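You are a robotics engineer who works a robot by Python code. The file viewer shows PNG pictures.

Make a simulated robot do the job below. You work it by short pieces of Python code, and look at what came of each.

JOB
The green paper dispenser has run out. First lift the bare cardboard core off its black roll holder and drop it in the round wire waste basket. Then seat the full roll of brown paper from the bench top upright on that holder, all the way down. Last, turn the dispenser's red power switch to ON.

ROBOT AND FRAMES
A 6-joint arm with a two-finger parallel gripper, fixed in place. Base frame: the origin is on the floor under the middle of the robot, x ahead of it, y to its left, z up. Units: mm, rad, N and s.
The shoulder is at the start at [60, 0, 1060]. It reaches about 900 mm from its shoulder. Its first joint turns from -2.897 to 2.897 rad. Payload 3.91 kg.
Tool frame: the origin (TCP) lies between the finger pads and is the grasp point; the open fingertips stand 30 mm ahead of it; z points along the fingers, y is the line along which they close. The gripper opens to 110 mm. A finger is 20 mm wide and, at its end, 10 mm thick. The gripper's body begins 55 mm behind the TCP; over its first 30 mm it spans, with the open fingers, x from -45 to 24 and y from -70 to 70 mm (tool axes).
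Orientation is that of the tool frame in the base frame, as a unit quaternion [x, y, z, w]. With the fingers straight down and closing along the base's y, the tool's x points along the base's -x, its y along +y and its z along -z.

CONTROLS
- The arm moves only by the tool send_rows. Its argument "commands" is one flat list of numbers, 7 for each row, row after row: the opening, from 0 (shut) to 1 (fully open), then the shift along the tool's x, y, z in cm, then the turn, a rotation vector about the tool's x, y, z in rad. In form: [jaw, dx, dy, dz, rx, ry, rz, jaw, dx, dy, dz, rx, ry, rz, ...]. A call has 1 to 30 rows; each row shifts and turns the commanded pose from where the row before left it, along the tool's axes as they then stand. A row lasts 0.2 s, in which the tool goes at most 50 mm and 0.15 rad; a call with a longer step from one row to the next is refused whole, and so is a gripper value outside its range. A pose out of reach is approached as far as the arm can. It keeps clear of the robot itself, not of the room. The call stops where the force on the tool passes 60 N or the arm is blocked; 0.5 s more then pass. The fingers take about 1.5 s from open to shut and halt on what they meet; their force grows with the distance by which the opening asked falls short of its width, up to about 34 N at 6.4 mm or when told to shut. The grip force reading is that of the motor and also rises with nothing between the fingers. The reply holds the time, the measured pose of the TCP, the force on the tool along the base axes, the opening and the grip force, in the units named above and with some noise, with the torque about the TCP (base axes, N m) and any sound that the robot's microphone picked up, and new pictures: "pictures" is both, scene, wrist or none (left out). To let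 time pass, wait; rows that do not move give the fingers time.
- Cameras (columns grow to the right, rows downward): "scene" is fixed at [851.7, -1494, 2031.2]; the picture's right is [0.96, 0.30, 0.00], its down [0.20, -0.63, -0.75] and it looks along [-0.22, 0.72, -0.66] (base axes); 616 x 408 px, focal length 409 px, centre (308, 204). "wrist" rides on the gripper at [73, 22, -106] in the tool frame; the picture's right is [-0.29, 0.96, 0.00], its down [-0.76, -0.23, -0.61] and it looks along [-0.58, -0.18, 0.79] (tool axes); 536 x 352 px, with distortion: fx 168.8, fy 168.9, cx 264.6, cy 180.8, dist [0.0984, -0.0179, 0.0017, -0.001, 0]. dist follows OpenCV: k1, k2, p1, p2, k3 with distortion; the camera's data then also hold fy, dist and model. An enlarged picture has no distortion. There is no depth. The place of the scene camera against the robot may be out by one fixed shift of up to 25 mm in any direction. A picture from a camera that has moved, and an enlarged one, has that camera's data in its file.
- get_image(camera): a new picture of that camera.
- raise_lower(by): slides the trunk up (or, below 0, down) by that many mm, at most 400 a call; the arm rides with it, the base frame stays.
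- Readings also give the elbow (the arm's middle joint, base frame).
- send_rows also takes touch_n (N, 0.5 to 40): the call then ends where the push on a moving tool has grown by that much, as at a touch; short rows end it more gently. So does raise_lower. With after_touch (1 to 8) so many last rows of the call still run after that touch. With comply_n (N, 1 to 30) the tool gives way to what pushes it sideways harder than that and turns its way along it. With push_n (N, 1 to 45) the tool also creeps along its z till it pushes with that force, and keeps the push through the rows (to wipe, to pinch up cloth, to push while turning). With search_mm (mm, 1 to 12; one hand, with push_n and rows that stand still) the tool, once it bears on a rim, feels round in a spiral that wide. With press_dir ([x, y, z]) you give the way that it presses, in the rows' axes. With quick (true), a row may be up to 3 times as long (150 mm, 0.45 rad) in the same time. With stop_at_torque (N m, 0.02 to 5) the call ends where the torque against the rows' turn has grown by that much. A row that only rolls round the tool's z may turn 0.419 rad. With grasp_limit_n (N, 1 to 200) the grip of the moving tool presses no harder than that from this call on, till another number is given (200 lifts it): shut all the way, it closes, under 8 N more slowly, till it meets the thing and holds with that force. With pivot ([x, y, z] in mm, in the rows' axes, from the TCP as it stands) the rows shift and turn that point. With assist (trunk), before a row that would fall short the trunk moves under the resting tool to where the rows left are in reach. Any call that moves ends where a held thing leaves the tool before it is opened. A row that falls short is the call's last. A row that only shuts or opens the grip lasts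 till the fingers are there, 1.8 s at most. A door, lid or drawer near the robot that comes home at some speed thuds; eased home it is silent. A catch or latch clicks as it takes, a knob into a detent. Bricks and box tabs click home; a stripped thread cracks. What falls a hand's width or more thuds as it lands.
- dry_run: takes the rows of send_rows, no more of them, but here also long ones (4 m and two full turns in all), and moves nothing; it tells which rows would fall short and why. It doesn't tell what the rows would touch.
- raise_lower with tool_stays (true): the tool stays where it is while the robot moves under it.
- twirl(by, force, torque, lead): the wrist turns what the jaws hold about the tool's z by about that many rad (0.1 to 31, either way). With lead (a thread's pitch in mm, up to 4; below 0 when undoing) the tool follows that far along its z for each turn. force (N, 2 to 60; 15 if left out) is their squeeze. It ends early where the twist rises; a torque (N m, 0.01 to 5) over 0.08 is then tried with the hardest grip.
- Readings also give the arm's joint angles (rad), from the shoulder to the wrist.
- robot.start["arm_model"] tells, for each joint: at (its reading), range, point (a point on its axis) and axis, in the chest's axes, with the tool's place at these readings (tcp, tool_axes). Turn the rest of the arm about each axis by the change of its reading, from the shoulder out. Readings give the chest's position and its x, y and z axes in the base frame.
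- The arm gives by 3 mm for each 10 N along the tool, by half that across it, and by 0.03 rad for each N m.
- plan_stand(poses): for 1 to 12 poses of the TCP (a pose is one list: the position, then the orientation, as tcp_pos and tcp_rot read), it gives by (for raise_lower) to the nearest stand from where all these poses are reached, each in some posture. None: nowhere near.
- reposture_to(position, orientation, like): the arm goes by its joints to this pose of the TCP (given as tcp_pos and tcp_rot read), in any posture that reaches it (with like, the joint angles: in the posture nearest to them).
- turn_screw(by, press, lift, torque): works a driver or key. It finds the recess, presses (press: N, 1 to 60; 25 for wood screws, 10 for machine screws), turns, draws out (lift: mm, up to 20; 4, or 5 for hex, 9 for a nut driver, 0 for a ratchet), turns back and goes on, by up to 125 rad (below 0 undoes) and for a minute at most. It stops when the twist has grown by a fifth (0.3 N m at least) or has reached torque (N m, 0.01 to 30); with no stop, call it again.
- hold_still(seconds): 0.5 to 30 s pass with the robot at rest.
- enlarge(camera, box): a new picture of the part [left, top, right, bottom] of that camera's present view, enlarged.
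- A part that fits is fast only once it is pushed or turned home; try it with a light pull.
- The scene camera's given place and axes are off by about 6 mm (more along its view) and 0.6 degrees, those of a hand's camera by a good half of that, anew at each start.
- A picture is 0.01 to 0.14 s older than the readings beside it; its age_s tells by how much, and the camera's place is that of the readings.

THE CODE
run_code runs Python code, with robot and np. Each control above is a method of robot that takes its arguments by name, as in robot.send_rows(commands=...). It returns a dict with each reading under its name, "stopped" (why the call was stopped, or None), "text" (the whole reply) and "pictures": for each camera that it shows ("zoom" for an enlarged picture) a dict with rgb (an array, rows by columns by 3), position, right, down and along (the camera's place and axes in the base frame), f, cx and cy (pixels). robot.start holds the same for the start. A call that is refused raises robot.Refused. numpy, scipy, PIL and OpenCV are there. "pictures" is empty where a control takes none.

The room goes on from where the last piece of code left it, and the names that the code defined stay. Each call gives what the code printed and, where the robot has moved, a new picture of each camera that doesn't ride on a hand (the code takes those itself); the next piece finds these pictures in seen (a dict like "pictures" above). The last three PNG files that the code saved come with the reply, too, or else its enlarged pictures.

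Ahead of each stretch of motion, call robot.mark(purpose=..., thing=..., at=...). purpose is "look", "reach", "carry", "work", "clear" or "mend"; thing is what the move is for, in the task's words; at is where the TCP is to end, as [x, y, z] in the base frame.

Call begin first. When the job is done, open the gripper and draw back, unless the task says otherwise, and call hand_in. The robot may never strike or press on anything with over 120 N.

Request:
begin()

```text
The code runs in /workdir/runs/start0.
t: 0.0
tcp_pos: [311.5, -89.7, 1284.3]
tcp_rot: [0.0, 1.0, 0.0, 0.0]
wrist_force: [-0.2, 0.5, -0.4]
torque: [0.0, -0.01, 0.0]
width: 110.2
grip_force: 0.0
joint angles: [0.34, -0.089, 0.0, 1.365, 0.0, 1.866, -0.34]
elbow: [0.3, 20.9, 1418.3]
trunk travel left (down, up): [-500.0, 90.0]
chest position: [-0.2, 0.5, 1059.5]
chest axes: [[1.0, 0.0002, 0.0], [-0.0002, 1.0, -0.0003], [0.0, 0.0003, 1.0]]
at 0 s; pictures: scene
```

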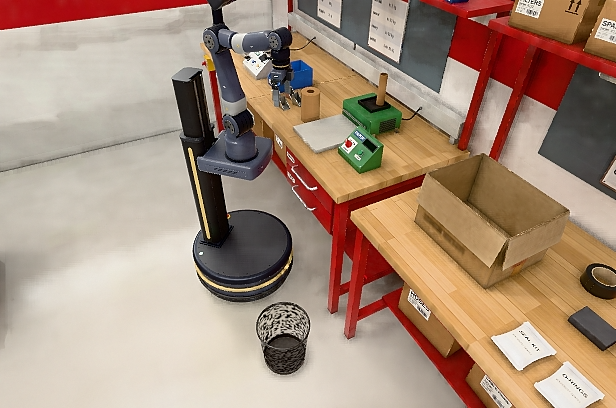

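```python
import json
from PIL import Image
print({k:v for k,v in robot.start.items() if k not in('pictures',)})
def save(p,name):
    Image.fromarray(p['rgb']).save(name)
z1=robot.enlarge(camera='scene',box=[280,60,420,180])
print(z1.keys()); print({k:v for k,v in z1['pictures']['zoom'].items() if k!='rgb'}, z1['pictures']['zoom']['rgb'].shape)
save(z1['pictures']['zoom'],'a.png')
w=robot.get_image(camera='wrist')
print({k:v for k,v in w['pictures']['wrist'].items() if k!='rgb'})
save(w['pictures']['wrist'],'b.png')
z2=robot.enlarge(camera='scene',box=[220,280,350,390])
save(z2['pictures']['zoom'],'c.png')
```

```text
{'stopped': None, 'text': 't: 0.0\ntcp_pos: [311.5, -89.7, 1284.3]\ntcp_rot: [0.0, 1.0, 0.0, 0.0]\nwrist_force: [-0.2, 0.5, -0.4]\ntorque: [0.0, -0.01, 0.0]\nwidth: 110.2\ngrip_force: 0.0\njoint angles: [0.34, -0.089, 0.0, 1.365, 0.0, 1.866, -0.34]\nelbow: [0.3, 20.9, 1418.3]\ntrunk travel left (down, up): [-500.0, 90.0]\nchest position: [-0.2, 0.5, 1059.5]\nchest axes: [[1.0, 0.0002, 0.0], [-0.0002, 1.0, -0.0003], [0.0, 0.0003, 1.0]]', 't': 0.0, 'tcp_pos': [311.5, -89.7, 1284.3], 'tcp_rot': [0.0, 1.0, 0.0, 0.0], 'wrist_force': [-0.2, 0.5, -0.4], 'torque': [0.0, -0.01, 0.0], 'width': 110.2, 'grip_force': 0.0, 'joint angles': [0.34, -0.089, 0.0, 1.365, 0.0, 1.866, -0.34], 'elbow': [0.3, 20.9, 1418.3], 'trunk travel left (down, up)': [-500.0, 90.0], 'chest position': [-0.2, 0.5, 1059.5], 'chest axes': [[1.0, 0.0002, 0.0], [-0.0002, 1.0, -0.0003], [0.0, 0.0003, 1.0]], 'arm_model': {'at': [0.33982, -0.08884, 0.0, 1.3645, 0.0, 1.86611, -0.33999], 'range': [[-2.86234, 2.86234], [-1.46608, 2.05949], [0.0, 0.0], [0.03491, 2.6529], [-2.86234, 2.86234], [-2.00713, 2.00713], [-3.00197, 3.00197]], 'point': [[60.0, -0.3, -165.5], [60.0, -0.4, 0.2], [50.9, 2.8, 108.9],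 [1.4, 20.2, 360.1], [106.6, -17.0, 362.6], [312.7, -89.9, 429.1], [312.7, -89.8, 359.1]], 'axis': [[0.0, 0.0003, -1.0], [0.3333, 0.9428, 0.0003], [0.0, 0.0, 0.0], [0.3333, 0.9428, 0.0003], [0.902, -0.319, 0.2908], [0.3333, 0.9428, 0.0003], [-0.0001, 0.0003, -1.0]], 'slides': [False, False, False, False, False, False, False], 'tcp': [312.7, -89.8, 224.1], 'tool_axes': [[-1.0, -0.0002, 0.0001], [-0.0002, 1.0, 0.0003], [-0.0001, 0.0003, -1.0]]}}
dict_keys(['stopped', 'text', '3.40 times; it has an f, cx and cy of its own', 'pictures'])
{'position': array([  851.7, -1494. ,  2031.2]), 'right': array([0.9551, 0.2963, 0.    ]), 'down': array([ 0.1958, -0.6312, -0.7505]), 'along': array([-0.2224,  0.7168, -0.6608]), 'f': 1390.4, 'cx': 165.2, 'cy': 489.6, 'age_s': 0.016} (408, 616, 3)
{'position': array([ 240.4,  -66.5, 1389.3]), 'right': array([ 0.2892,  0.9573, -0.    ]), 'down': array([ 0.7598, -0.2296,  0.6083]), 'along': array([ 0.5823, -0.176 , -0.7937]), 'f': 168.8, 'cx': 264.6, 'cy': 180.8, 'fy': 168.9, 'dist': array([ 0.0984, -0.0179,  0.0017, -0.001 ,  0.    ]), 'model': 'radial', 'age_s': 0.026}
at 0 s; pictures: a.png, b.png, c.png
```

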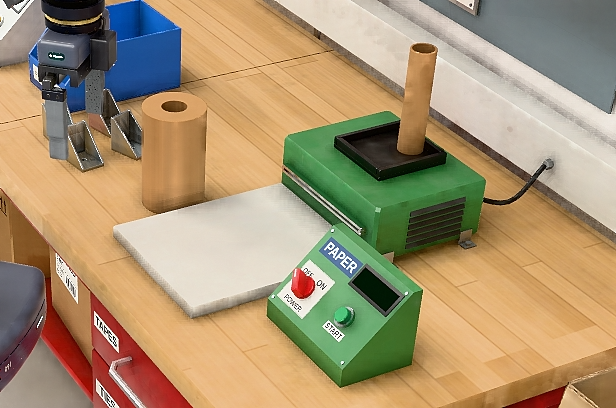

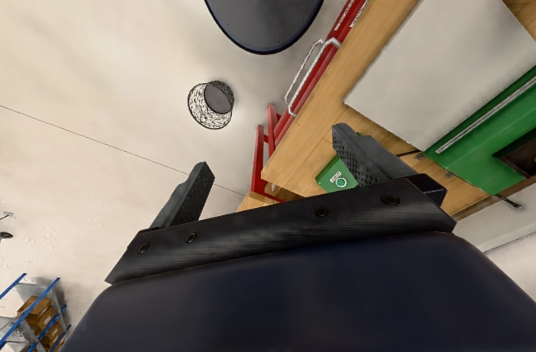

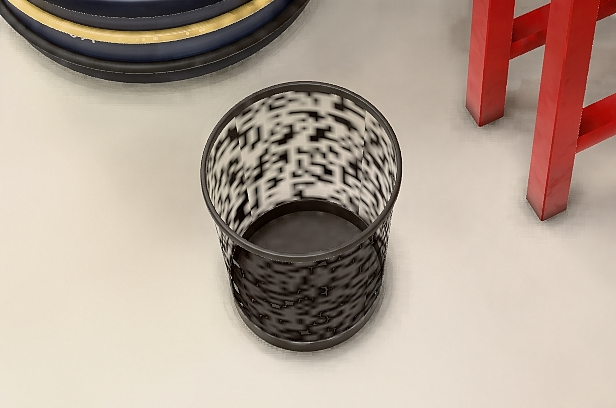

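```python
import cv2
from scipy.spatial.transform import Rotation as Rot
W0=w['pictures']['wrist']; S1=z1['pictures']['zoom']; SB=z2['pictures']['zoom']
def ray(p,u,v):
    if 'dist' in p and p.get('dist') is not None and np.any(np.array(p['dist'])!=0):
        K=np.array([[p['f'],0,p['cx']],[0,p.get('fy',p['f']),p['cy']],[0,0,1.]])
        x,y=cv2.undistortPointsIter(np.array([[[u,v]]],float),K,np.array(p['dist'],float),None,None,(3,100,1e-9))[0,0]
    else:
        x=(u-p['cx'])/p['f']; y=(v-p['cy'])/p.get('fy',p['f'])
    d=np.array(p['along'])+x*np.array(p['right'])+y*np.array(p['down'])
    return np.array(p['position'],float), d/np.linalg.norm(d)
def proj(p,X):
    X=np.atleast_2d(X).astype(float)-np.array(p['position'])
    z=X@np.array(p['along']); x=X@np.array(p['right'])/z; y=X@np.array(p['down'])/z
    if 'dist' in p and p.get('dist') is not None:
        k1,k2,p1,p2,k3=p['dist']; r2=x*x+y*y; g=1+k1*r2+k2*r2**2+k3*r2**3
        x,y=x*g+2*p1*x*y+p2*(r2+2*x*x), y*g+p1*(r2+2*y*y)+2*p2*x*y
    return np.c_[p['cx']+p['f']*x,p['cy']+p.get('fy',p['f'])*y]
def onz(p,u,v,z):
    o,d=ray(p,u,v); return o+d*(z-o[2])/d[2]
def tri(obs):
    A=np.zeros((3,3));b=np.zeros(3);rs=[]
    for p,u,v in obs:
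        o,d=ray(p,u,v); M=np.eye(3)-np.outer(d,d);A+=M;b+=M@o;rs.append((o,M))
    X=np.linalg.solve(A,b)
    return X,[round(float(np.linalg.norm(M@(X-o))),1) for o,M in rs]
np.set_printoptions(precision=2,suppress=True)
def zoom(cam,box,name):
    p=robot.enlarge(camera=cam,box=box)['pictures']['zoom']; save(p,name); return p
SA=zoom('scene',[335,62,425,130],'a.png')
SC=zoom('scene',[320,120,410,180],'b.png')
SR=zoom('scene',[270,75,360,135],'c.png')
for p in (SA,SC,SR): print(p['f'],p['cx'],p['cy'],p['rgb'].shape)
```

```text
2453.7 -124.0 852.0 (408, 616, 3)
2780.9 -79.6 571.2 (408, 616, 3)
2780.9 260.4 877.2 (408, 616, 3)
at 0 s; pictures: a.png, b.png, c.png
```

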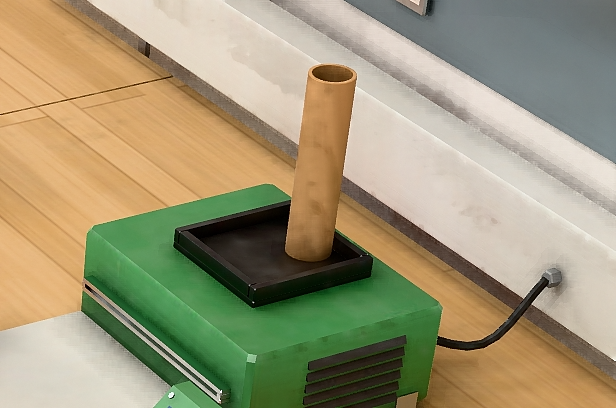

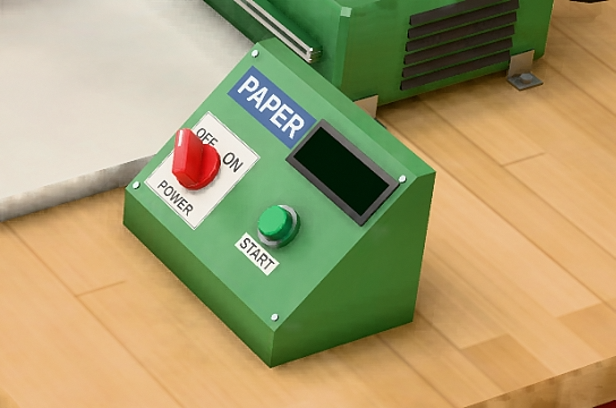

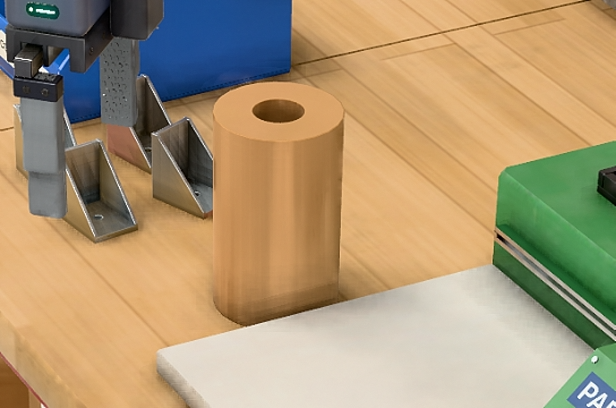

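```python
WA=zoom('wrist',[290,20,536,220],'a.png')
WB=zoom('wrist',[160,60,280,150],'b.png')
SG=zoom('scene',[255,55,345,115],'c.png')
for p in (WA,WB,SG): print({k:v for k,v in p.items() if k!='rgb'},p['rgb'].shape)
```

```text
{'position': array([ 240.4,  -66.5, 1389.3]), 'right': array([ 0.29,  0.96, -0.  ]), 'down': array([ 0.76, -0.23,  0.61]), 'along': array([ 0.58, -0.18, -0.79]), 'f': 311.9, 'cx': 59.2, 'cy': 279.1, 'age_s': 0.026} (351, 536, 3)
{'position': array([ 240.4,  -66.5, 1389.3]), 'right': array([ 0.29,  0.96, -0.  ]), 'down': array([ 0.76, -0.23,  0.61]), 'along': array([ 0.58, -0.18, -0.79]), 'f': 685.9, 'cx': 441.6, 'cy': 471.9, 'age_s': 0.026} (351, 536, 3)
{'position': array([  851.7, -1494. ,  2031.2]), 'right': array([0.96, 0.3 , 0.  ]), 'down': array([ 0.2 , -0.63, -0.75]), 'along': array([-0.22,  0.72, -0.66]), 'f': 2780.9, 'cx': 362.4, 'cy': 1013.2, 'age_s': 0.016} (408, 616, 3)
at 0 s; pictures: a.png, b.png, c.png
```

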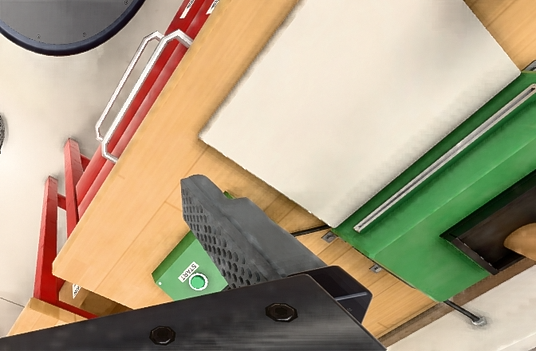

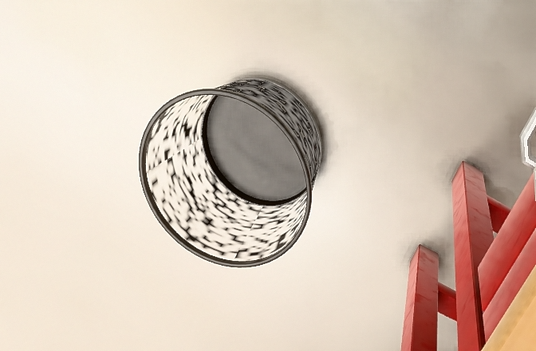

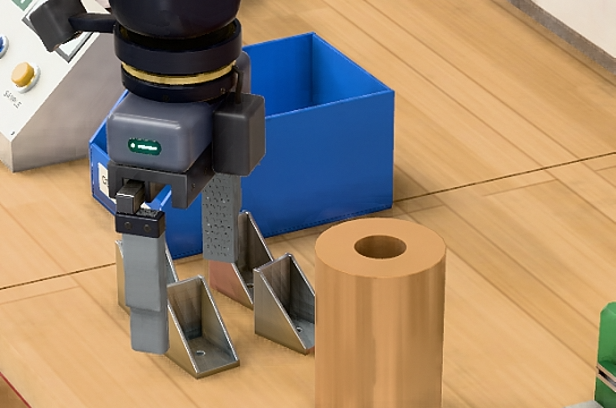

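```python
print('tray corner',tri([(S1,192,305),(WA,199,137)]))
print('start btn',tri([(SC,275,219),(WA,198,282)]))
print('holder corner(-y,-x)',tri([(SA,251,287),(WA,441,235)]))
print('basket rim',tri([(SB,302,171),(WB,225,178)]))
print('basket bottom',tri([(SB,305,265),(WB,260,145)]))
print('tray +y back',tri([(SR,494,265),(WA,521,71)]))
print('cable wall',tri([(SA,552,277),(WA,479,322)]))
print('bench corner',tri([(robot.start['pictures']['scene'],336,197),(WA,52,273)]))
# fingertips
for y in (-89.7-55-5,-89.7+55):
    print(proj(SG,[[311.5,y,1284.3-30],[301.5,y,1284.3-30],[321.5,y,1284.3-30]]))
print(robot.start['pictures'].keys())
```

```text
tray corner (array([399.03,  88.29, 928.82]), [1.5, 1.5])
start btn (array([617.64,  63.71, 975.23]), [0.0, 0.0])
holder corner(-y,-x) (array([ 598.58,  378.77, 1016.74]), [6.7, 6.7])
basket rim (array([ 413.25, -473.31,  264.65]), [3.9, 3.9])
basket bottom (array([ 413.05, -473.32,   24.18]), [9.0, 9.0])
tray +y back (array([436.85, 477.47, 921.59]), [0.2, 0.2])
cable wall (array([840.79, 536.24, 992.08]), [1.1, 1.1])
bench corner (array([ 575.14, -185.63,  901.55]), [4.6, 4.6])
[[157.58 366.81]
 [141.26 364.31]
 [173.95 369.32]]
[[224.05 278.35]
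 [208.44 276.08]
 [239.71 280.62]]
dict_keys(['scene', 'wrist'])
at 0 s; pictures: none, as the robot has not moved
```

```python
def vert_h(p,u,v,xy):
    o,d=ray(p,u,v); t=((xy-o[:2])@d[:2])/(d[:2]@d[:2]); X=o+t*d; return X
for z in (995,1005,1015):
    B=onz(SA,309,248,z); T=vert_h(SA,332,73,B[:2]); print('core',B,T, 'diam',49/SA['f']*((T-SA['position'])@SA['along']))
print('core base by wrist', tri([(SA,309,248),(WA,524,240)]))
for z in (900,910):
    B=onz(SR,276,295,z); T=vert_h(SR,278,110,B[:2]); dd=((T-SR['position'])@SR['along'])/SR['f']; print('roll',B,T,131*dd,53*dd)
for nm,uv in dict(a=(175,230),b=(251,287),c=(373,258)).items(): print(nm,onz(SA,*uv,1017))
for nm,uv in dict(a=(88,229),b=(250,358),c=(441,305),d=(270,184)).items(): print(nm,onz(SA,*uv,1000))
for nm,uv in dict(a=(123,224),b=(270,367),c=(414,320)).items(): print('console',nm,onz(SC,*uv,905))
for nm,uv in dict(a=(113,228),b=(192,305),c=(283,183)).items(): print('tray',nm,onz(S1,*uv,925))
for uv in [(202,175),(402,170),(303,82),(303,262)]: print(onz(SB,*uv,270))
print(robot.start['arm_model'])
```

```text
core [629.57 518.21 995.  ] [ 630.11  518.27 1156.69] diam 41.32862642845377
core [ 631.71  498.79 1005.  ] [ 632.25  498.85 1165.13] diam 40.92977846060534
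core [ 633.86  479.37 1015.  ] [ 634.39  479.43 1173.57] diam 40.53093049275692
core base by wrist (array([ 633.88,  481.59, 1015.19]), [1.2, 1.2])
roll [272.19 416.36 900.  ] [ 273.1   416.64 1060.16] 100.8038779603763 40.783248335114074
roll [277.31 399.48 910.  ] [ 278.21  399.75 1068.75] 99.91275456963747 40.42271749763959
a [ 516.22  473.64 1017.  ]
b [ 599.15  391.94 1017.  ]
c [ 690.1   473.83 1017.  ]
a [ 435.94  485.44 1000.  ]
b [ 616.53  304.65 1000.  ]
c [ 755.32  440.42 1000.  ]
d [ 575.33  620.93 1000.  ]
console a [499.67 128.86 905.  ]
console b [634.7   -5.77 905.  ]
console c [717.7   75.46 905.  ]
tray a [223.45 261.19 925.  ]
tray b [398.33  95.47 925.  ]
tray c [439.29 473.8  925.  ]
[ 287.96 -522.33  270.  ]
[ 535.89 -437.66  270.  ]
[ 365.17 -346.77  270.  ]
[ 455.77 -598.51  270.  ]
{'at': [0.33982, -0.08884, 0.0, 1.3645, 0.0, 1.86611, -0.33999], 'range': [[-2.86234, 2.86234], [-1.46608, 2.05949], [0.0, 0.0], [0.03491, 2.6529], [-2.86234, 2.86234], [-2.00713, 2.00713], [-3.00197, 3.00197]], 'point': [[60.0, -0.3, -165.5], [60.0, -0.4, 0.2], [50.9, 2.8, 108.9], [1.4, 20.2, 360.1], [106.6, -17.0, 362.6], [312.7, -89.9, 429.1], [312.7, -89.8, 359.1]], 'axis': [[0.0, 0.0003, -1.0], [0.3333, 0.9428, 0.0003], [0.0, 0.0, 0.0], [0.3333, 0.9428, 0.0003], [0.902, -0.319, 0.2908], [0.3333, 0.9428, 0.0003], [-0.0001, 0.0003, -1.0]], 'slides': [False, False, False, False, False, False, False], 'tcp': [312.7, -89.8, 224.1], 'tool_axes': [[-1.0, -0.0002, 0.0001], [-0.0002, 1.0, 0.0003], [-0.0001, 0.0003, -1.0]]}
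at 0 s; pictures: none, as the robot has not moved
```

```python
AM=robot.start['arm_model']
Q0=np.array(AM['at']); RNG=np.array(AM['range']); PT=np.array(AM['point']); AX=np.array(AM['axis'])
def fk(q,ch=1060.):
    R=np.eye(3); t=np.zeros(3); pts=[]
    for i in range(7):
        pts.append(R@PT[i]+t+[0,0,ch])
        if i==2: continue
        a=AX[i]/np.linalg.norm(AX[i]); Ri=Rot.from_rotvec(a*(q[i]-Q0[i])).as_matrix()
        t=t+R@(PT[i]-Ri@PT[i]); R=R@Ri
    return R@np.array(AM['tcp'])+t+[-1,0,ch], R@np.array(AM['tool_axes']).T, pts
from scipy.optimize import least_squares
IDX=[0,1,3,4,5,6]
def ik(p,R,q0,ch=1060.):
    def f(x):
        q=np.zeros(7); q[IDX]=x; pp,RR,_=fk(q,ch)
        return np.r_[(pp-p),200*Rot.from_matrix(RR@R.T).as_rotvec(),0.3*(x-np.array(q0)[IDX])]
    x0=np.clip(np.array(q0)[IDX],RNG[IDX,0]+1e-3,RNG[IDX,1]-1e-3)
    s=least_squares(f,x0,bounds=(RNG[IDX,0],RNG[IDX,1])); q=np.zeros(7); q[IDX]=s.x
    return q,np.linalg.norm(s.fun[:6])
def ori(az,pitch,roll=0):
    a,p=np.radians([az,pitch])
    z=np.array([np.cos(p)*np.cos(a),np.cos(p)*np.sin(a),-np.sin(p)]); y=np.array([-np.sin(a),np.cos(a),0]); x=np.cross(y,z)
    return np.c_[x,y,z]@Rot.from_rotvec([0,0,np.radians(roll)]).as_matrix()
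for nm,p,R,ch in [('core',[634,480,1125],ori(40,30),1060),('corelift',[634,480,1295],ori(40,30),1060),
  ('roll30',[277,400,1045],ori(61.5,30),1060),('roll45',[277,400,1045],ori(61.5,45),1060),('roll45l',[277,400,1045],ori(61.5,45),960),
  ('roll0',[277,400,1020],ori(61.5,5),1060),
  ('hold45',[634,480,1300],ori(40,45),1150),('hold40',[634,480,1300],ori(40,40),1150),('hold30',[634,480,1300],ori(40,30),1060),
  ('bask',[413,-473,480],ori(-53,80),1060),('bask',[413,-473,420],ori(-53,65),1060),('bask',[413,-473,350],ori(-53,65),900),
  ('sw',[553,118,985],ori(45,50),1060)]:
    q,e=ik(np.array(p,float),R,Q0,ch); print(nm,q,round(e,1))
SK=zoom('scene',[170,120,350,240],'a.png')
SL=zoom('scene',[290,160,470,350],'b.png')
WC=zoom('wrist',[190,0,390,130],'c.png')
```

```text
core [-0.7   0.83  0.    0.95  0.01  0.31 -0.01] 0.0
corelift [-0.7  0.8  0.   0.5  0.   0.8 -0. ] 0.0
roll30 [-1.07  0.29  0.    2.12 -0.   -0.31  0.  ] 0.0
roll45 [-1.07  0.26  0.    1.97  0.01  0.13 -0.01] 0.0
roll45l [-1.07  0.09  0.    1.81  0.    0.46 -0.  ] 0.0
roll0 [-1.07  0.64  0.    2.24 -0.   -1.22  0.  ] 0.0
hold45 [-0.7   0.92  0.    0.42  0.    1.02 -0.  ] 0.0
hold40 [-0.7   0.86  0.    0.56  0.    0.85 -0.  ] 0.0
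hold30 [-0.7   0.8   0.    0.47  0.    0.82 -0.  ] 0.0
bask [ 0.93  1.97  0.    0.43  0.    0.58 -0.  ] 0.0
bask [ 0.93  2.06  0.    0.5   0.01  0.14 -0.01] 15.4
bask [ 0.93  1.82  0.    0.8   0.01  0.09 -0.02] 0.0
sw [-0.06  0.56  0.    1.73  1.02  0.52 -1.54] 0.0
at 0 s; pictures: a.png, b.png, c.png
```

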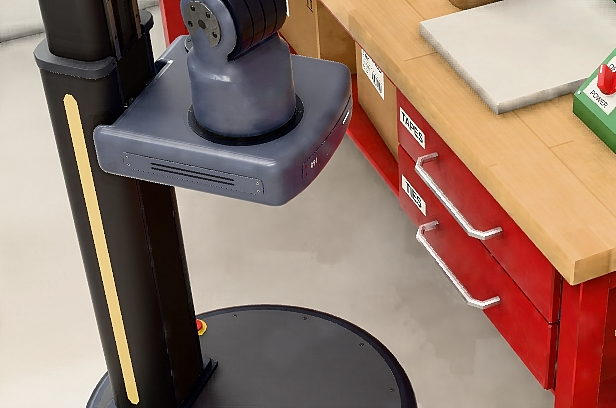

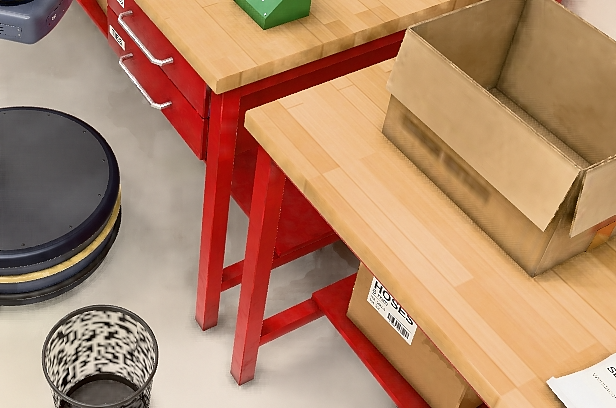

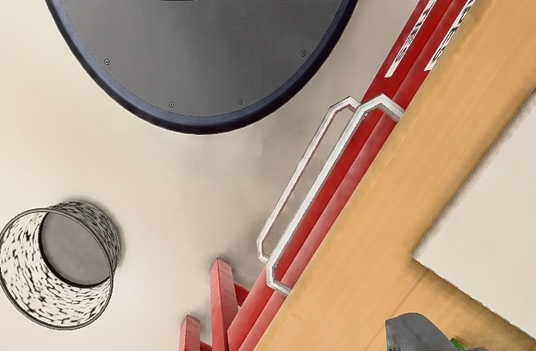

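```python
n=np.array([.7071,.7071,0]); tt=np.array([.7071,-.7071,0])
def pr(nm,X): print(nm,X,'n',round(X@n),'t',round(X@tt))
pr('j1 base',onz(SK,246,115,894))
for uv in [(348,68),(352,110),(285,168),(97,128)]: pr('chest',onz(SK,*uv,885))
for uv in [(572,262),(330,3)]: pr('bench',onz(SK,*uv,905))
pr('handle',tri([(SK,478,236),(WC,272,278)])[0]); pr('handle',tri([(SK,419,164),(WC,364,104)])[0]);pr('handle2',tri([(SK,476,303),(WC,260,245)])[0])
pr('bench2',onz(SL,245,102,905)); pr('bench2',onz(SL,505,390,905));
pr('leg',onz(SL,205,328,0));pr('leg2',onz(SL,240,383,0))
pr('box',onz(SL,383,132,905));pr('box',onz(SL,533,278,905)); 
pr('boxtop',vert_h(SL,409,28,onz(SL,383,132,905)[:2]))
print(tri([(SL,205,328),(WB,466,163)]),tri([(SL,240,383),(WB,422,247)]))
```

```text
j1 base [ 49.62  -1.79 894.  ] n 34 t 36
chest [139.37 171.11 885.  ] n 220 t -22
chest [185.44  67.53 885.  ] n 179 t 83
chest [147.72 -92.23 885.  ] n 39 t 170
chest [-147.    -83.27  885.  ] n -163 t -45
bench [ 579.77 -192.4   905.  ] n 274 t 546
bench [ 55.81 311.88 905.  ] n 260 t -181
handle [415.59 -35.44 787.32] n 269 t 319
handle [280.8   88.24 794.47] n 261 t 136
handle2 [408.99 -33.32 654.3 ] n 266 t 313
bench2 [ 647.28 -241.03  905.  ] n 287 t 628
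bench2 [1130.22 -725.75  905.  ] n 286 t 1312
leg [ 582.03 -156.82    0.  ] n 301 t 522
leg2 [ 708.67 -288.15    0.  ] n 297 t 705
box [ 909.67 -246.76  905.  ] n 469 t 818
box [1170.37 -511.92  905.  ] n 466 t 1190
boxtop [ 911.44 -246.84 1145.9 ] n 470 t 819
(array([ 576.82, -119.69,  -54.31]), [2.4, 2.4]) (array([ 708.39, -254.29,  -52.88]), [4.1, 4.1])
at 0 s; pictures: none, as the robot has not moved
```

```python
from scipy.interpolate import CubicSpline, PchipInterpolator
ST=dict(robot.start)
def cur(r=None):
    r=r or ST
    return np.array(r['tcp_pos'],float), Rot.from_quat(r['tcp_rot']).as_matrix()
def curq(): return np.array(ST['joint angles'],float)
def curch(): return ST['chest position'][2]
def upd(r,show=True):
    global ST
    ST=dict(ST); ST.update({k:v for k,v in r.items() if k!='pictures'})
    if show: print(r['text'],'\nstopped:',r['stopped'])
    return r
def resample(P,Rs,vmax=42.,wmax=0.12,ramp=3,ramp_end=None):
    # dense poses -> row poses with eased ends
    ramp_end=ramp if ramp_end is None else ramp_end
    d=[max(np.linalg.norm(P[i+1]-P[i])/vmax,np.linalg.norm(Rot.from_matrix(Rs[i].T@Rs[i+1]).as_rotvec())/wmax,1e-9) for i in range(len(P)-1)]
    s=np.r_[0,np.cumsum(d)]; L=s[-1]
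    for N in range(1,200):
        v=np.array([min(1,(i+0.7)/max(ramp,1e-6),(N-i-0.3)/max(ramp_end,1e-6)) for i in range(N)])
        if v.sum()>=L: break
    ss=np.cumsum(v)*L/v.sum(); out=[]
    for x in ss:
        i=min(np.searchsorted(s,x,side='right')-1,len(P)-2); f=(x-s[i])/(s[i+1]-s[i])
        out.append((P[i]+f*(P[i+1]-P[i]),Rs[i]@Rot.from_rotvec(f*Rot.from_matrix(Rs[i].T@Rs[i+1]).as_rotvec()).as_matrix()))
    return out
def torows(poses,jaw,start=None):
    p,R=start or cur(); rows=[]
    jw=np.broadcast_to(jaw,(len(poses),))
    for (p2,R2),j in zip(poses,jw):
        rows+= [float(j)]+list(R.T@(p2-p)/10)+list(Rot.from_matrix(R.T@R2).as_rotvec()); p,R=p2,R2
    return [float(x) for x in rows]
def line(p2,R2,start=None,n=40):
    p,R=start or cur(); rv=Rot.from_matrix(R.T@R2).as_rotvec()
    return [p+(np.array(p2)-p)*f for f in np.linspace(0,1,n)],[R@Rot.from_rotvec(rv*f).as_matrix() for f in np.linspace(0,1,n)]
def jpath(qs,ch,end=None,n=120):
    qs=np.array(qs); d=np.r_[0,np.cumsum(np.linalg.norm(np.diff(qs,axis=0),axis=1))]
    sp=PchipInterpolator(d,qs) if len(qs)>2 else (lambda x: qs[0]+np.outer(x/d[-1],qs[1]-qs[0]))
    Q=sp(np.linspace(0,d[-1],n)); F=[fk(q,ch) for q in Q]
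    P=np.array([f[0] for f in F]); Rs=[f[1] for f in F]
    p0,R0=cur(); e0=p0-P[0]; r0=Rot.from_matrix(R0@Rs[0].T).as_rotvec()
    e1=np.zeros(3); r1=np.zeros(3)
    if end: e1=end[0]-P[-1]; r1=Rot.from_matrix(end[1]@Rs[-1].T).as_rotvec()
    for i,f in enumerate(np.linspace(0,1,n)):
        P[i]+=e0*(1-f)+e1*f; Rs[i]=Rot.from_rotvec(r0*(1-f)+r1*f).as_matrix()@Rs[i]
    return list(P),Rs
p0,R0=cur()
CAMt=dict(pos=R0.T@(W0['position']-p0),right=R0.T@W0['right'],down=R0.T@W0['down'],along=R0.T@W0['along'])
def wcam(p,R):
    c=dict(W0); c.pop('rgb'); c.update(position=p+R@CAMt['pos'],right=R@CAMt['right'],down=R@CAMt['down'],along=R@CAMt['along']); return c
pts=np.array([[553,118,985],[277,400,1065],[277,400,905],[634,480,1170],[634,480,1010]])
Rc=ori(40,30); pc=np.array([634,480,1130.]); pre=pc-Rc[:,2]*110
qp,_=ik(pre,Rc,Q0); print(pre,qp)
P,Rs=jpath([Q0,qp],1060,end=(pre,Rc))
for i in range(0,120,12):
    z=Rs[i][:,2]; print(i,P[i],np.degrees(np.arcsin(-z[2])).round(),proj(wcam(P[i],Rs[i]),pts).round().tolist())
print(proj(wcam(pre,Rc),pts))
```

```text
[ 561.02  418.77 1185.  ] [-0.69  0.52  0.    1.27  0.01  0.3  -0.01]
code8:56: RuntimeWarning: invalid value encountered in arcsin
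  z=Rs[i][:,2]; print(i,P[i],np.degrees(np.arcsin(-z[2])).round(),proj(wcam(P[i],Rs[i]),pts).round().tolist())
0 [ 311.5  -89.7 1284.3] nan [[363.0, 162.0], [554.0, 7.0], [532.0, -37.0], [645.0, 206.0], [543.0, 156.0]]
12 [ 365.21  -73.69 1271.25] 84.0 [[355.0, 141.0], [-72.0, 400.0], [556.0, -79.0], [637.0, 199.0], [538.0, 144.0]]
24 [ 416.85  -47.21 1258.96] 78.0 [[345.0, 117.0], [-5634.0, 4237.0], [466.0, -16.0], [621.0, 190.0], [528.0, 129.0]]
36 [ 464.48  -10.69 1247.44] 72.0 [[330.0, 90.0], [-106754.0, 78431.0], [-455.0, 958.0], [597.0, 180.0], [513.0, 114.0]]
48 [ 506.28   35.1  1236.65] 66.0 [[308.0, 56.0], [-52824474.0, 41157168.0], [-11447.0, 14181.0], [564.0, 169.0], [492.0, 98.0]]
60 [ 540.56   89.04 1226.58] 60.0 [[273.0, 9.0], [5959313.0, -4960472.0], [-648953.0, 870453.0], [523.0, 159.0], [467.0, 81.0]]
72 [ 565.88  149.74 1217.16] 54.0 [[208.0, -62.0], [28638.0, -25149.0], [763842203.0, -1169308173.0], [478.0, 151.0], [437.0, 65.0]]
84 [ 581.06  215.55 1208.32] 48.0 [[82.0, -159.0], [1017.0, -542.0], [48224.0, -86094.0], [429.0, 145.0], [400.0, 49.0]]
96 [ 585.26  284.6  1199.98] 42.0 [[2967.0, 3142.0], [-4.0, 463.0], [1001.0, -1455.0], [377.0, 143.0], [356.0, 35.0]]
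108 [ 577.95  354.93 1192.03] 36.0 [[8978561580172.0, 5974459135840.0], [51.0, 428.0], [145.0, 539.0], [323.0, 147.0], [301.0, 23.0]]
[[-29444.08 -11438.65]
 [   135.2     349.12]
 [   194.99    525.56]
 [   271.02    155.52]
 [   236.3      14.98]]
at 0 s; pictures: none, as the robot has not moved
```

```python
poses=resample(P,Rs)
rows=torows(poses,np.linspace(1,0.8,len(poses)))
print(len(poses), robot.dry_run(commands=rows)['text'])
robot.mark(purpose='reach',thing='bare cardboard core',at=[634,480,1130])
r=upd(robot.send_rows(commands=rows,pictures='wrist'))
W1=robot.get_image(camera='wrist')['pictures']['wrist']; save(W1,'a.png')
W1a=zoom('wrist',[160,0,400,170],'b.png')
```

```text
19 every row is in reach
t: 5.5
tcp_pos: [561.9, 418.7, 1184.3]
tcp_rot: [-0.296, 0.814, 0.17, 0.47]
wrist_force: [-0.2, 0.2, 0.2]
torque: [-0.01, 0.02, 0.02]
width: 88.2
grip_force: 0.1
joint angles: [-0.695, 0.517, 0.0, 1.279, 0.007, 0.3, -0.007]
elbow: [179.2, 102.0, 1390.9]
joints allow a turn about the tool's z of: [2.967, -2.967]
trunk travel left (down, up): [-500.0, 90.0]
chest position: [-0.7, 1.2, 1059.3]
chest axes: [[1.0, 0.0, -0.0006], [0.0, 1.0, -0.0012], [0.0006, 0.0012, 1.0]] 
stopped: None
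at 5 s; pictures: scene, a.png, b.png
```

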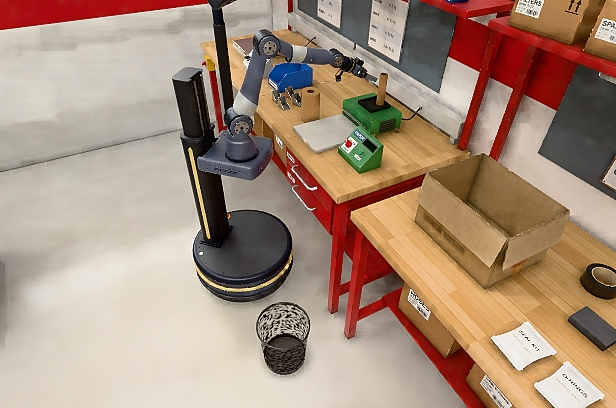

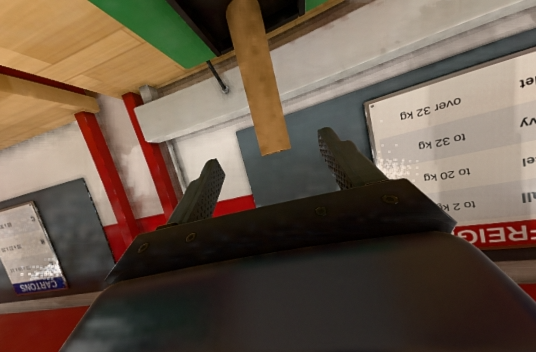

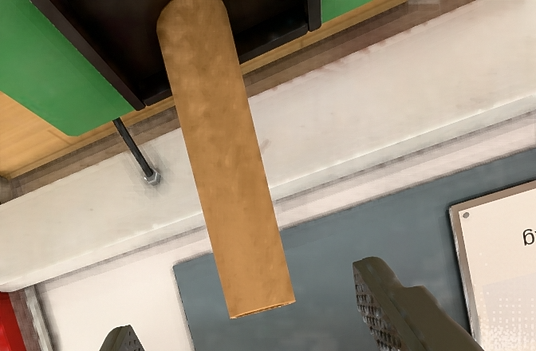

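```python
def cyl_res(p,uvs,xy,r,tilt=(0,0),z0=1090):
    a=np.array([tilt[0],tilt[1],1.]);a/=np.linalg.norm(a); c=np.array([xy[0],xy[1],z0]); out=[]
    for u,v in uvs:
        o,d=ray(p,u,v); m=np.cross(d,a); m/=np.linalg.norm(m); out.append(abs((c-o)@m)-r)
    return np.array(out)
def edge_pts(p,a,b,half=6,n=12,ch=None):
    img=cv2.GaussianBlur(p['rgb'].astype(np.float32),(0,0),0.8); a=np.array(a,float);b=np.array(b,float); t=(b-a)/np.linalg.norm(b-a); nn=np.array([-t[1],t[0]]); out=[]
    s=np.arange(-half,half+.01,.25)
    for f in np.linspace(0,1,n):
        c=a+f*(b-a); prof=0
        for k in (-2,-1,0,1,2):
            q=c+np.outer(s,nn)+k*t
            prof=prof+cv2.remap(img,q[:,0:1].astype(np.float32),q[:,1:2].astype(np.float32),cv2.INTER_LINEAR)[:,0,:]
        g=np.linalg.norm(np.gradient(prof,axis=0),axis=1); g=np.convolve(g,np.ones(5)/5,'same'); i=np.argmax(g[2:-2])+2
        out.append(c+s[i]*nn)
    return np.array(out)
eL=edge_pts(W1a,(160,35),(228,310)); eR=edge_pts(W1a,(227,15),(293,295))
sL=edge_pts(SA,(307,85),(287,240)); sR=edge_pts(SA,(356,85),(333,245))
def f(x): return np.r_[cyl_res(W1a,np.r_[eL,eR],x[:2],x[2]),0.3*cyl_res(SA,np.r_[sL,sR],x[:2],x[2])]
s=least_squares(f,[634,480,20],loss='soft_l1',f_scale=0.3); print(s.x,s.fun)
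def f(x): return np.r_[cyl_res(W1a,np.r_[eL,eR],x[:2],x[2],x[3:]),0.3*cyl_res(SA,np.r_[sL,sR],x[:2],x[2],x[3:])]
s2=least_squares(f,[634,480,20,0,0],loss='soft_l1',f_scale=0.3); print(s2.x,s2.x[3:]*100,s2.fun)
print('top',vert_h(W1a,262.5,310,s.x[:2]), 'scene top',vert_h(SA,332,73,s.x[:2]),'scene bottom',vert_h(SA,309,248,s.x[:2]))
print('cable',tri([(WA,479,322),(W1a,152,176)]),tri([(SA,552,277),(W1a,152,176)]))
print('holder corner c',tri([(SA,373,258),(W1a,139,109)]), tri([(WA,494,273),(W1a,139,109)]))
SA2=zoom('scene',[335,52,425,120],'a.png')
W1b=zoom('wrist',[190,0,330,90],'b.png')
```

```text
[633.17 485.73  19.91] [-0.07  0.07 -0.06 -0.06 -0.05 -0.04 -0.04 -0.03 -0.02  0.13 -0.01 -0.
  0.15  0.25 -0.05 -0.08  0.02 -0.02 -0.05 -0.09 -0.12 -0.02 -0.06 -0.09
 -0.11 -0.09 -0.06 -0.03  0.06 -0.16  0.18  0.09  0.37  0.27  0.31  0.34
  0.25  0.21  0.18  0.09  0.05  0.02 -0.01 -0.05 -0.02 -0.11  0.88 -0.18]
[633.13 485.69  19.91   0.01   0.  ] [0.86 0.5 ] [-0.07  0.07 -0.06 -0.06 -0.05 -0.05 -0.04 -0.03 -0.03  0.12 -0.02 -0.01
  0.01  0.13 -0.15 -0.16 -0.03 -0.04 -0.05 -0.06 -0.07  0.06  0.05  0.04
  0.06  0.05  0.05  0.04  0.1  -0.16  0.15  0.02  0.27  0.14  0.13  0.13
  0.07  0.07  0.07  0.01  0.01  0.02  0.02  0.02  0.09  0.03  1.06  0.03]
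top [ 633.13  485.79 1165.41] scene top [ 633.69  485.79 1170.81] scene bottom [ 633.15  485.73 1011.73]
cable (array([839.98, 535.75, 990.57]), [2.8, 2.8]) (array([840.29, 536.02, 989.11]), [1.7, 1.7])
holder corner c (array([ 689.91,  469.33, 1017.69]), [1.5, 1.5]) (array([ 685.19,  466.6 , 1019.65]), [0.4, 0.4])
at 5 s; pictures: a.png, b.png
```

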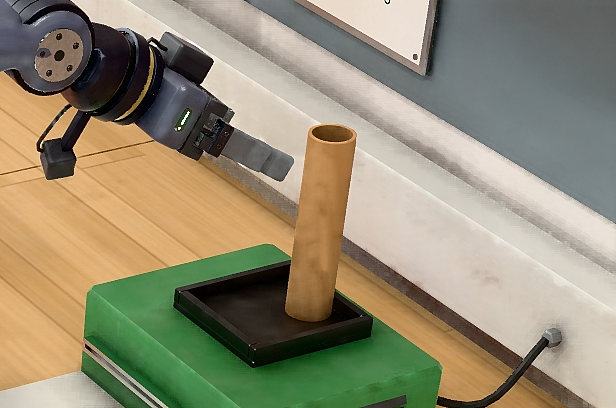

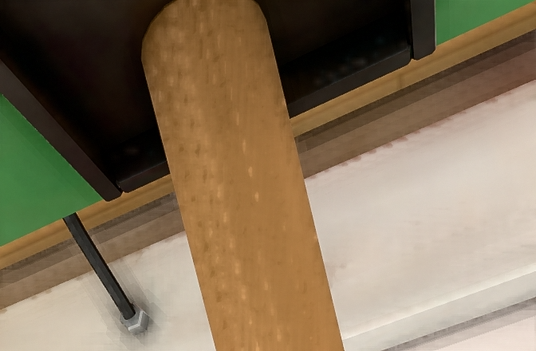

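```python
core=np.array([633.2,485.7,1130.]); Rc=ori(40.3,30)
poses=resample(*line(core,Rc),vmax=28,ramp=2)
rows=torows(poses,np.linspace(0.75,0.55,len(poses)))
robot.mark(purpose='reach',thing='bare cardboard core',at=list(core))
r=upd(robot.send_rows(commands=rows))
W2=robot.get_image(camera='wrist')['pictures']['wrist']; save(W2,'a.png')
if r['stopped'] is None:
    r=upd(robot.send_rows(commands=[0,0,0,0,0,0,0],grasp_limit_n=14))
W3=robot.get_image(camera='wrist')['pictures']['wrist']; save(W3,'b.png')
SA3=zoom('scene',[335,52,425,120],'c.png')
```

```text
t: 7.0
tcp_pos: [634.4, 485.6, 1129.6]
tcp_rot: [-0.298, 0.814, 0.172, 0.468]
wrist_force: [0.0, -0.2, -0.8]
torque: [-0.01, 0.03, 0.01]
width: 60.1
grip_force: 0.1
joint angles: [-0.703, 0.833, 0.0, 0.929, 0.003, 0.335, 0.0]
elbow: [248.0, 162.2, 1327.5]
joints allow a turn about the tool's z of: [2.967, -2.967]
trunk travel left (down, up): [-500.0, 90.0]
chest position: [-0.3, 1.5, 1059.3]
chest axes: [[1.0, 0.0, -0.0009], [0.0, 1.0, -0.0014], [0.0009, 0.0014, 1.0]] 
stopped: None
t: 8.5
tcp_pos: [634.2, 485.5, 1129.5]
tcp_rot: [-0.298, 0.814, 0.17, 0.468]
wrist_force: [0.6, -1.4, 0.5]
mean force: [-0.11, -0.29, 0.12]
torque: [0.01, 0.02, 0.01]
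width: 39.3
grip_force: 11.6
joint angles: [-0.703, 0.833, 0.0, 0.929, -0.005, 0.337, 0.003]
elbow: [248.0, 162.2, 1327.5]
joints allow a turn about the tool's z of: [2.967, -2.967]
trunk travel left (down, up): [-500.0, 90.0]
chest position: [-0.4, 1.5, 1059.3]
chest axes: [[1.0, 0.0, -0.0009], [0.0, 1.0, -0.0014], [0.0009, 0.0014, 1.0]] 
stopped: None
at 9 s; pictures: scene, a.png, b.png, c.png
```

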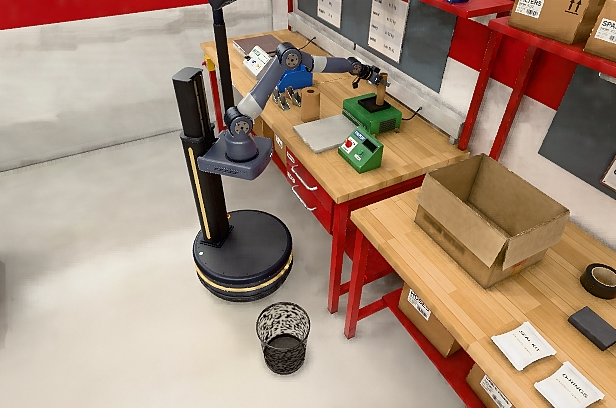

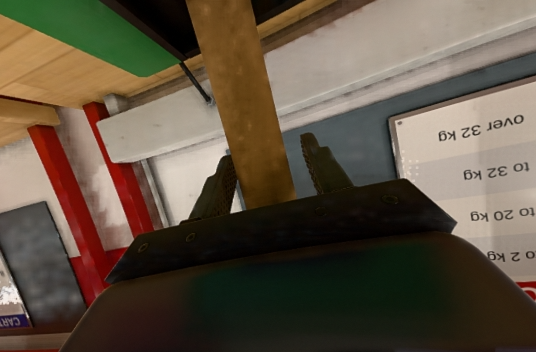

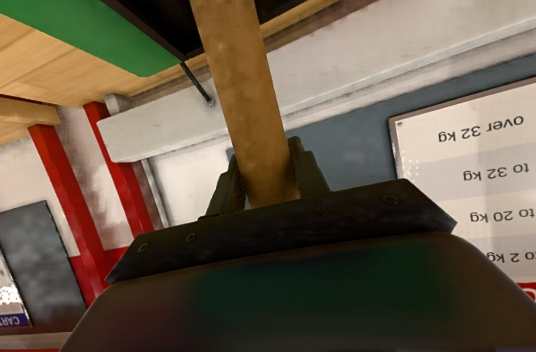

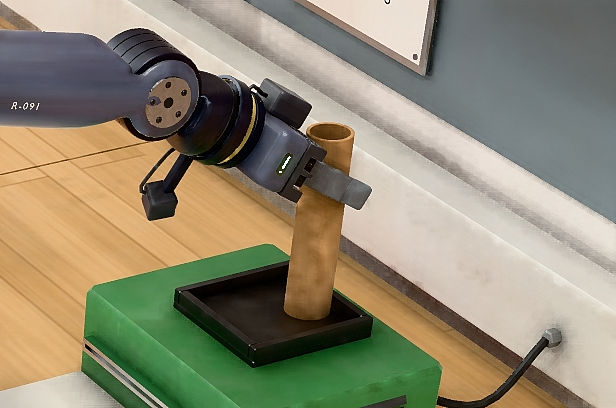

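```python
W3a=zoom('wrist',[150,0,390,220],'a.png'); P3=cur()
robot.mark(purpose='carry',thing='bare cardboard core',at=[634,486,1190])
p,R=cur()
poses=resample(*line(p+[0,0,60],R),vmax=18,ramp=2)
r=upd(robot.send_rows(commands=torows(poses,0)))
SA4=zoom('scene',[335,52,425,120],'b.png')
W4=robot.get_image(camera='wrist')['pictures']['wrist']; save(W4,'c.png')
```

```text
t: 9.9
tcp_pos: [632.7, 486.5, 1190.1]
tcp_rot: [-0.297, 0.814, 0.175, 0.467]
wrist_force: [0.0, -0.4, 0.0]
torque: [0.0, 0.01, -0.02]
width: 38.6
grip_force: 12.9
joint angles: [-0.702, 0.787, 0.0, 0.822, 0.009, 0.485, -0.003]
elbow: [239.8, 151.6, 1339.1]
joints allow a turn about the tool's z of: [2.967, -2.967]
trunk travel left (down, up): [-500.0, 90.0]
chest position: [-0.4, 1.5, 1059.3]
chest axes: [[1.0, 0.0, -0.0008], [0.0, 1.0, -0.0014], [0.0008, 0.0014, 1.0]] 
stopped: None
at 10 s; pictures: scene, a.png, b.png, c.png
```

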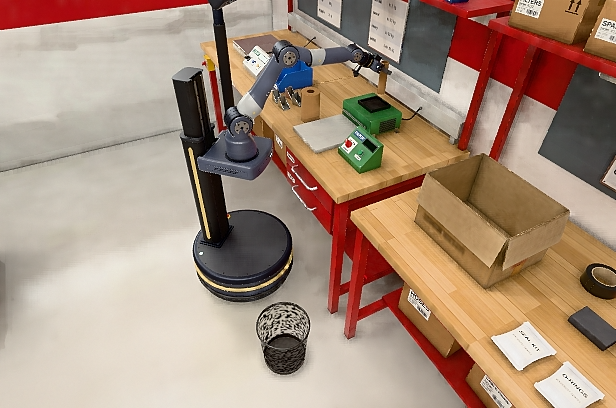

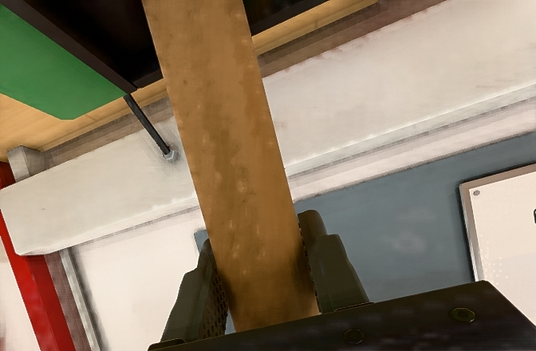

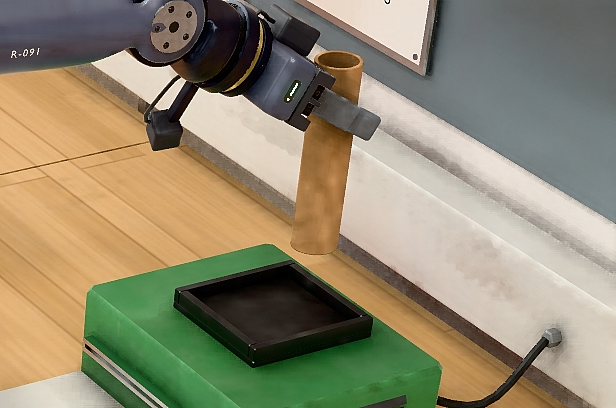

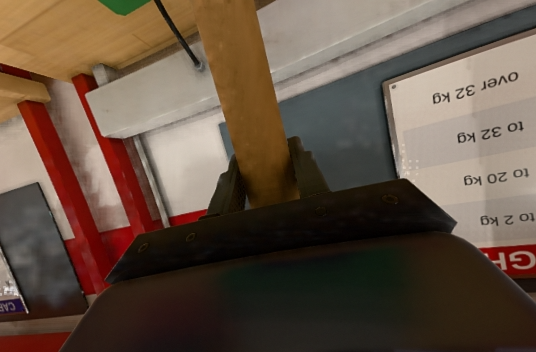

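```python
ST1=zoom('scene',[350,85,400,118],'a.png')
def pol(az,rad,z): a=np.radians(az); return np.array([60+rad*np.cos(a),rad*np.sin(a),z])
# basket rim fit
def rimfit():
    a=[(201,178),(403,168),(303,81),(303,263),(230,112),(378,108),(225,236),(378,232)]
    b=[(139,163),(312,195),(200,88),(243,267),(170,235),(280,115)]
    def f(x):
        o=[]
        for p,uvs in((SB,a),(WB,b)):
            for uv in uvs: o.append(np.linalg.norm(onz(p,*uv,x[2])[:2]-x[:2])-x[3])
        return o
    s=least_squares(f,[413,-473,270,130]); return s.x,s.fun
print(rimfit())
qc=curq()
wps=[(pol(20,560,1215),ori(20,48)),(pol(-10,500,1190),ori(-10,60)),(pol(-42,540,1020),ori(-42,66)),(pol(-53,600,760),ori(-53,70)),(pol(-53.3,625,540),ori(-53.3,70))]
qs=[qc]
for p_,R_ in wps:
    q,e=ik(p_,R_,qs[-1],curch()); qs.append(q); print(q,round(e,1))
P,Rs=jpath(qs,curch(),end=wps[-1],n=200)
poses=resample(P,Rs,vmax=47,wmax=0.14); print(len(poses))
bot_t=cur()[1].T@np.array([0,0,-124.])
kn=np.array([[553,118,985],[603,470,1018],[277,400,1065]])
for p_,R_ in poses:
    b=p_+R_@bot_t; print(p_.round(),'bottom',b.round(),'n',round(b@n),proj(wcam(p_,R_),kn).clip(-999,999).round().tolist())
```

```text
(array([ 415.77, -473.02,  272.82,  133.49]), array([ 4.54, -6.98,  2.17,  1.12,  3.68, -2.95,  5.74, -1.4 , -8.35,
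        3.97, -9.27,  6.13,  0.14,  1.48]))
[-0.35  0.33  0.    1.29 -0.    0.79  0.  ] 0.0
[ 0.17  0.26  0.    1.37 -0.    0.98  0.  ] 0.0
[ 0.73  0.56  0.    1.47 -0.    0.69  0.  ] 0.0
[ 0.92  1.19  0.    1.21 -0.    0.39  0.  ] 0.0
[ 0.93  1.79  0.    0.65 -0.    0.35  0.  ] 0.0
34
[ 629.  477. 1194.] bottom [ 627.  476. 1070.] n 780 [[625.0, 314.0], [180.0, -185.0], [204.0, 280.0]]
[ 620.  454. 1202.] bottom [ 616.  451. 1078.] n 754 [[334.0, 215.0], [219.0, -143.0], [192.0, 309.0]]
[ 610.  415. 1211.] bottom [ 602.  408. 1088.] n 714 [[-999.0, -999.0], [268.0, -89.0], [163.0, 364.0]]
[ 603.  370. 1218.] bottom [ 589.  360. 1095.] n 671 [[-999.0, -999.0], [308.0, -51.0], [116.0, 432.0]]
[ 597.  325. 1220.] bottom [ 578.  313. 1098.] n 630 [[999.0, 999.0], [343.0, -28.0], [62.0, 494.0]]
[ 593.  279. 1220.] bottom [ 568.  265. 1099.] n 590 [[999.0, 999.0], [377.0, -15.0], [34.0, 506.0]]
[ 590.  233. 1217.] bottom [ 559.  219. 1098.] n 550 [[45.0, -130.0], [414.0, -10.0], [73.0, 427.0]]
[ 588.  188. 1212.] bottom [ 552.  174. 1095.] n 513 [[107.0, -134.0], [460.0, -13.0], [141.0, 328.0]]
[ 588.  142. 1208.] bottom [ 545.  130. 1092.] n 477 [[182.0, -100.0], [516.0, -26.0], [140.0, 322.0]]
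[ 586.   96. 1204.] bottom [ 538.   87. 1090.] n 441 [[241.0, -82.0], [573.0, -42.0], [89.0, 374.0]]
[ 581.   51. 1201.] bottom [ 529.   45. 1089.] n 405 [[292.0, -78.0], [558.0, -13.0], [36.0, 428.0]]
[ 574.    5. 1198.] bottom [ 518.    4. 1087.] n 369 [[343.0, -86.0], [-84.0, 403.0], [3.0, 464.0]]
[ 565.  -39. 1194.] bottom [ 506.  -36. 1085.] n 332 [[398.0, -108.0], [-999.0, 999.0], [-5.0, 478.0]]
[ 554.  -84. 1189.] bottom [ 493.  -74. 1081.] n 296 [[459.0, -138.0], [-999.0, 999.0], [7.0, 471.0]]
[ 544. -127. 1178.] bottom [ 483. -112. 1072.] n 262 [[469.0, -96.0], [-999.0, 999.0], [35.0, 447.0]]
[ 535. -169. 1162.] bottom [ 473. -148. 1057.] n 230 [[-711.0, 999.0], [999.0, -999.0], [67.0, 415.0]]
[ 524. -209. 1142.] bottom [ 464. -183. 1038.] n 199 [[-999.0, 999.0], [999.0, -999.0], [97.0, 385.0]]
[ 513. -248. 1120.] bottom [ 453. -216. 1016.] n 168 [[-999.0, 999.0], [775.0, -141.0], [121.0, 360.0]]
[ 499. -284. 1094.] bottom [ 441. -247.  991.] n 137 [[999.0, -999.0], [-11.0, 360.0], [142.0, 340.0]]
[ 485. -317. 1067.] bottom [ 428. -276.  964.] n 108 [[999.0, -999.0], [-69.0, 399.0], [158.0, 323.0]]
[ 469. -347. 1036.] bottom [ 414. -301.  934.] n 80 [[258.0, 187.0], [-37.0, 380.0], [172.0, 309.0]]
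[ 456. -373. 1000.] bottom [ 402. -324.  900.] n 55 [[-58.0, 412.0], [1.0, 355.0], [182.0, 296.0]]
[ 447. -399.  963.] bottom [ 395. -347.  864.] n 34 [[-40.0, 383.0], [36.0, 330.0], [192.0, 283.0]]
[ 441. -424.  925.] bottom [ 390. -369.  827.] n 15 [[8.0, 338.0], [65.0, 309.0], [200.0, 271.0]]
[ 435. -446.  885.] bottom [ 385. -389.  787.] n -2 [[46.0, 301.0], [87.0, 291.0], [207.0, 259.0]]
[ 429. -463.  843.] bottom [ 381. -404.  745.] n -17 [[74.0, 273.0], [103.0, 276.0], [212.0, 249.0]]
[ 424. -475.  799.] bottom [ 377. -414.  702.] n -27 [[92.0, 252.0], [114.0, 265.0], [215.0, 241.0]]
[ 421. -479.  754.] bottom [ 373. -415.  659.] n -30 [[104.0, 235.0], [121.0, 256.0], [217.0, 236.0]]
[ 421. -479.  708.] bottom [ 370. -414.  615.] n -31 [[115.0, 221.0], [127.0, 248.0], [219.0, 231.0]]
[ 421. -482.  662.] bottom [ 371. -416.  570.] n -32 [[125.0, 207.0], [132.0, 239.0], [220.0, 224.0]]
[ 424. -487.  616.] bottom [ 373. -421.  525.] n -34 [[133.0, 193.0], [138.0, 228.0], [221.0, 215.0]]
[ 428. -494.  576.] bottom [ 379. -429.  483.] n -35 [[140.0, 180.0], [143.0, 217.0], [222.0, 205.0]]
[ 432. -499.  550.] bottom [ 383. -435.  456.] n -37 [[143.0, 171.0], [145.0, 209.0], [222.0, 198.0]]
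[ 434. -501.  540.] bottom [ 385. -438.  445.] n -37 [[144.0, 167.0], [146.0, 206.0], [222.0, 195.0]]
at 10 s; pictures: a.png
```

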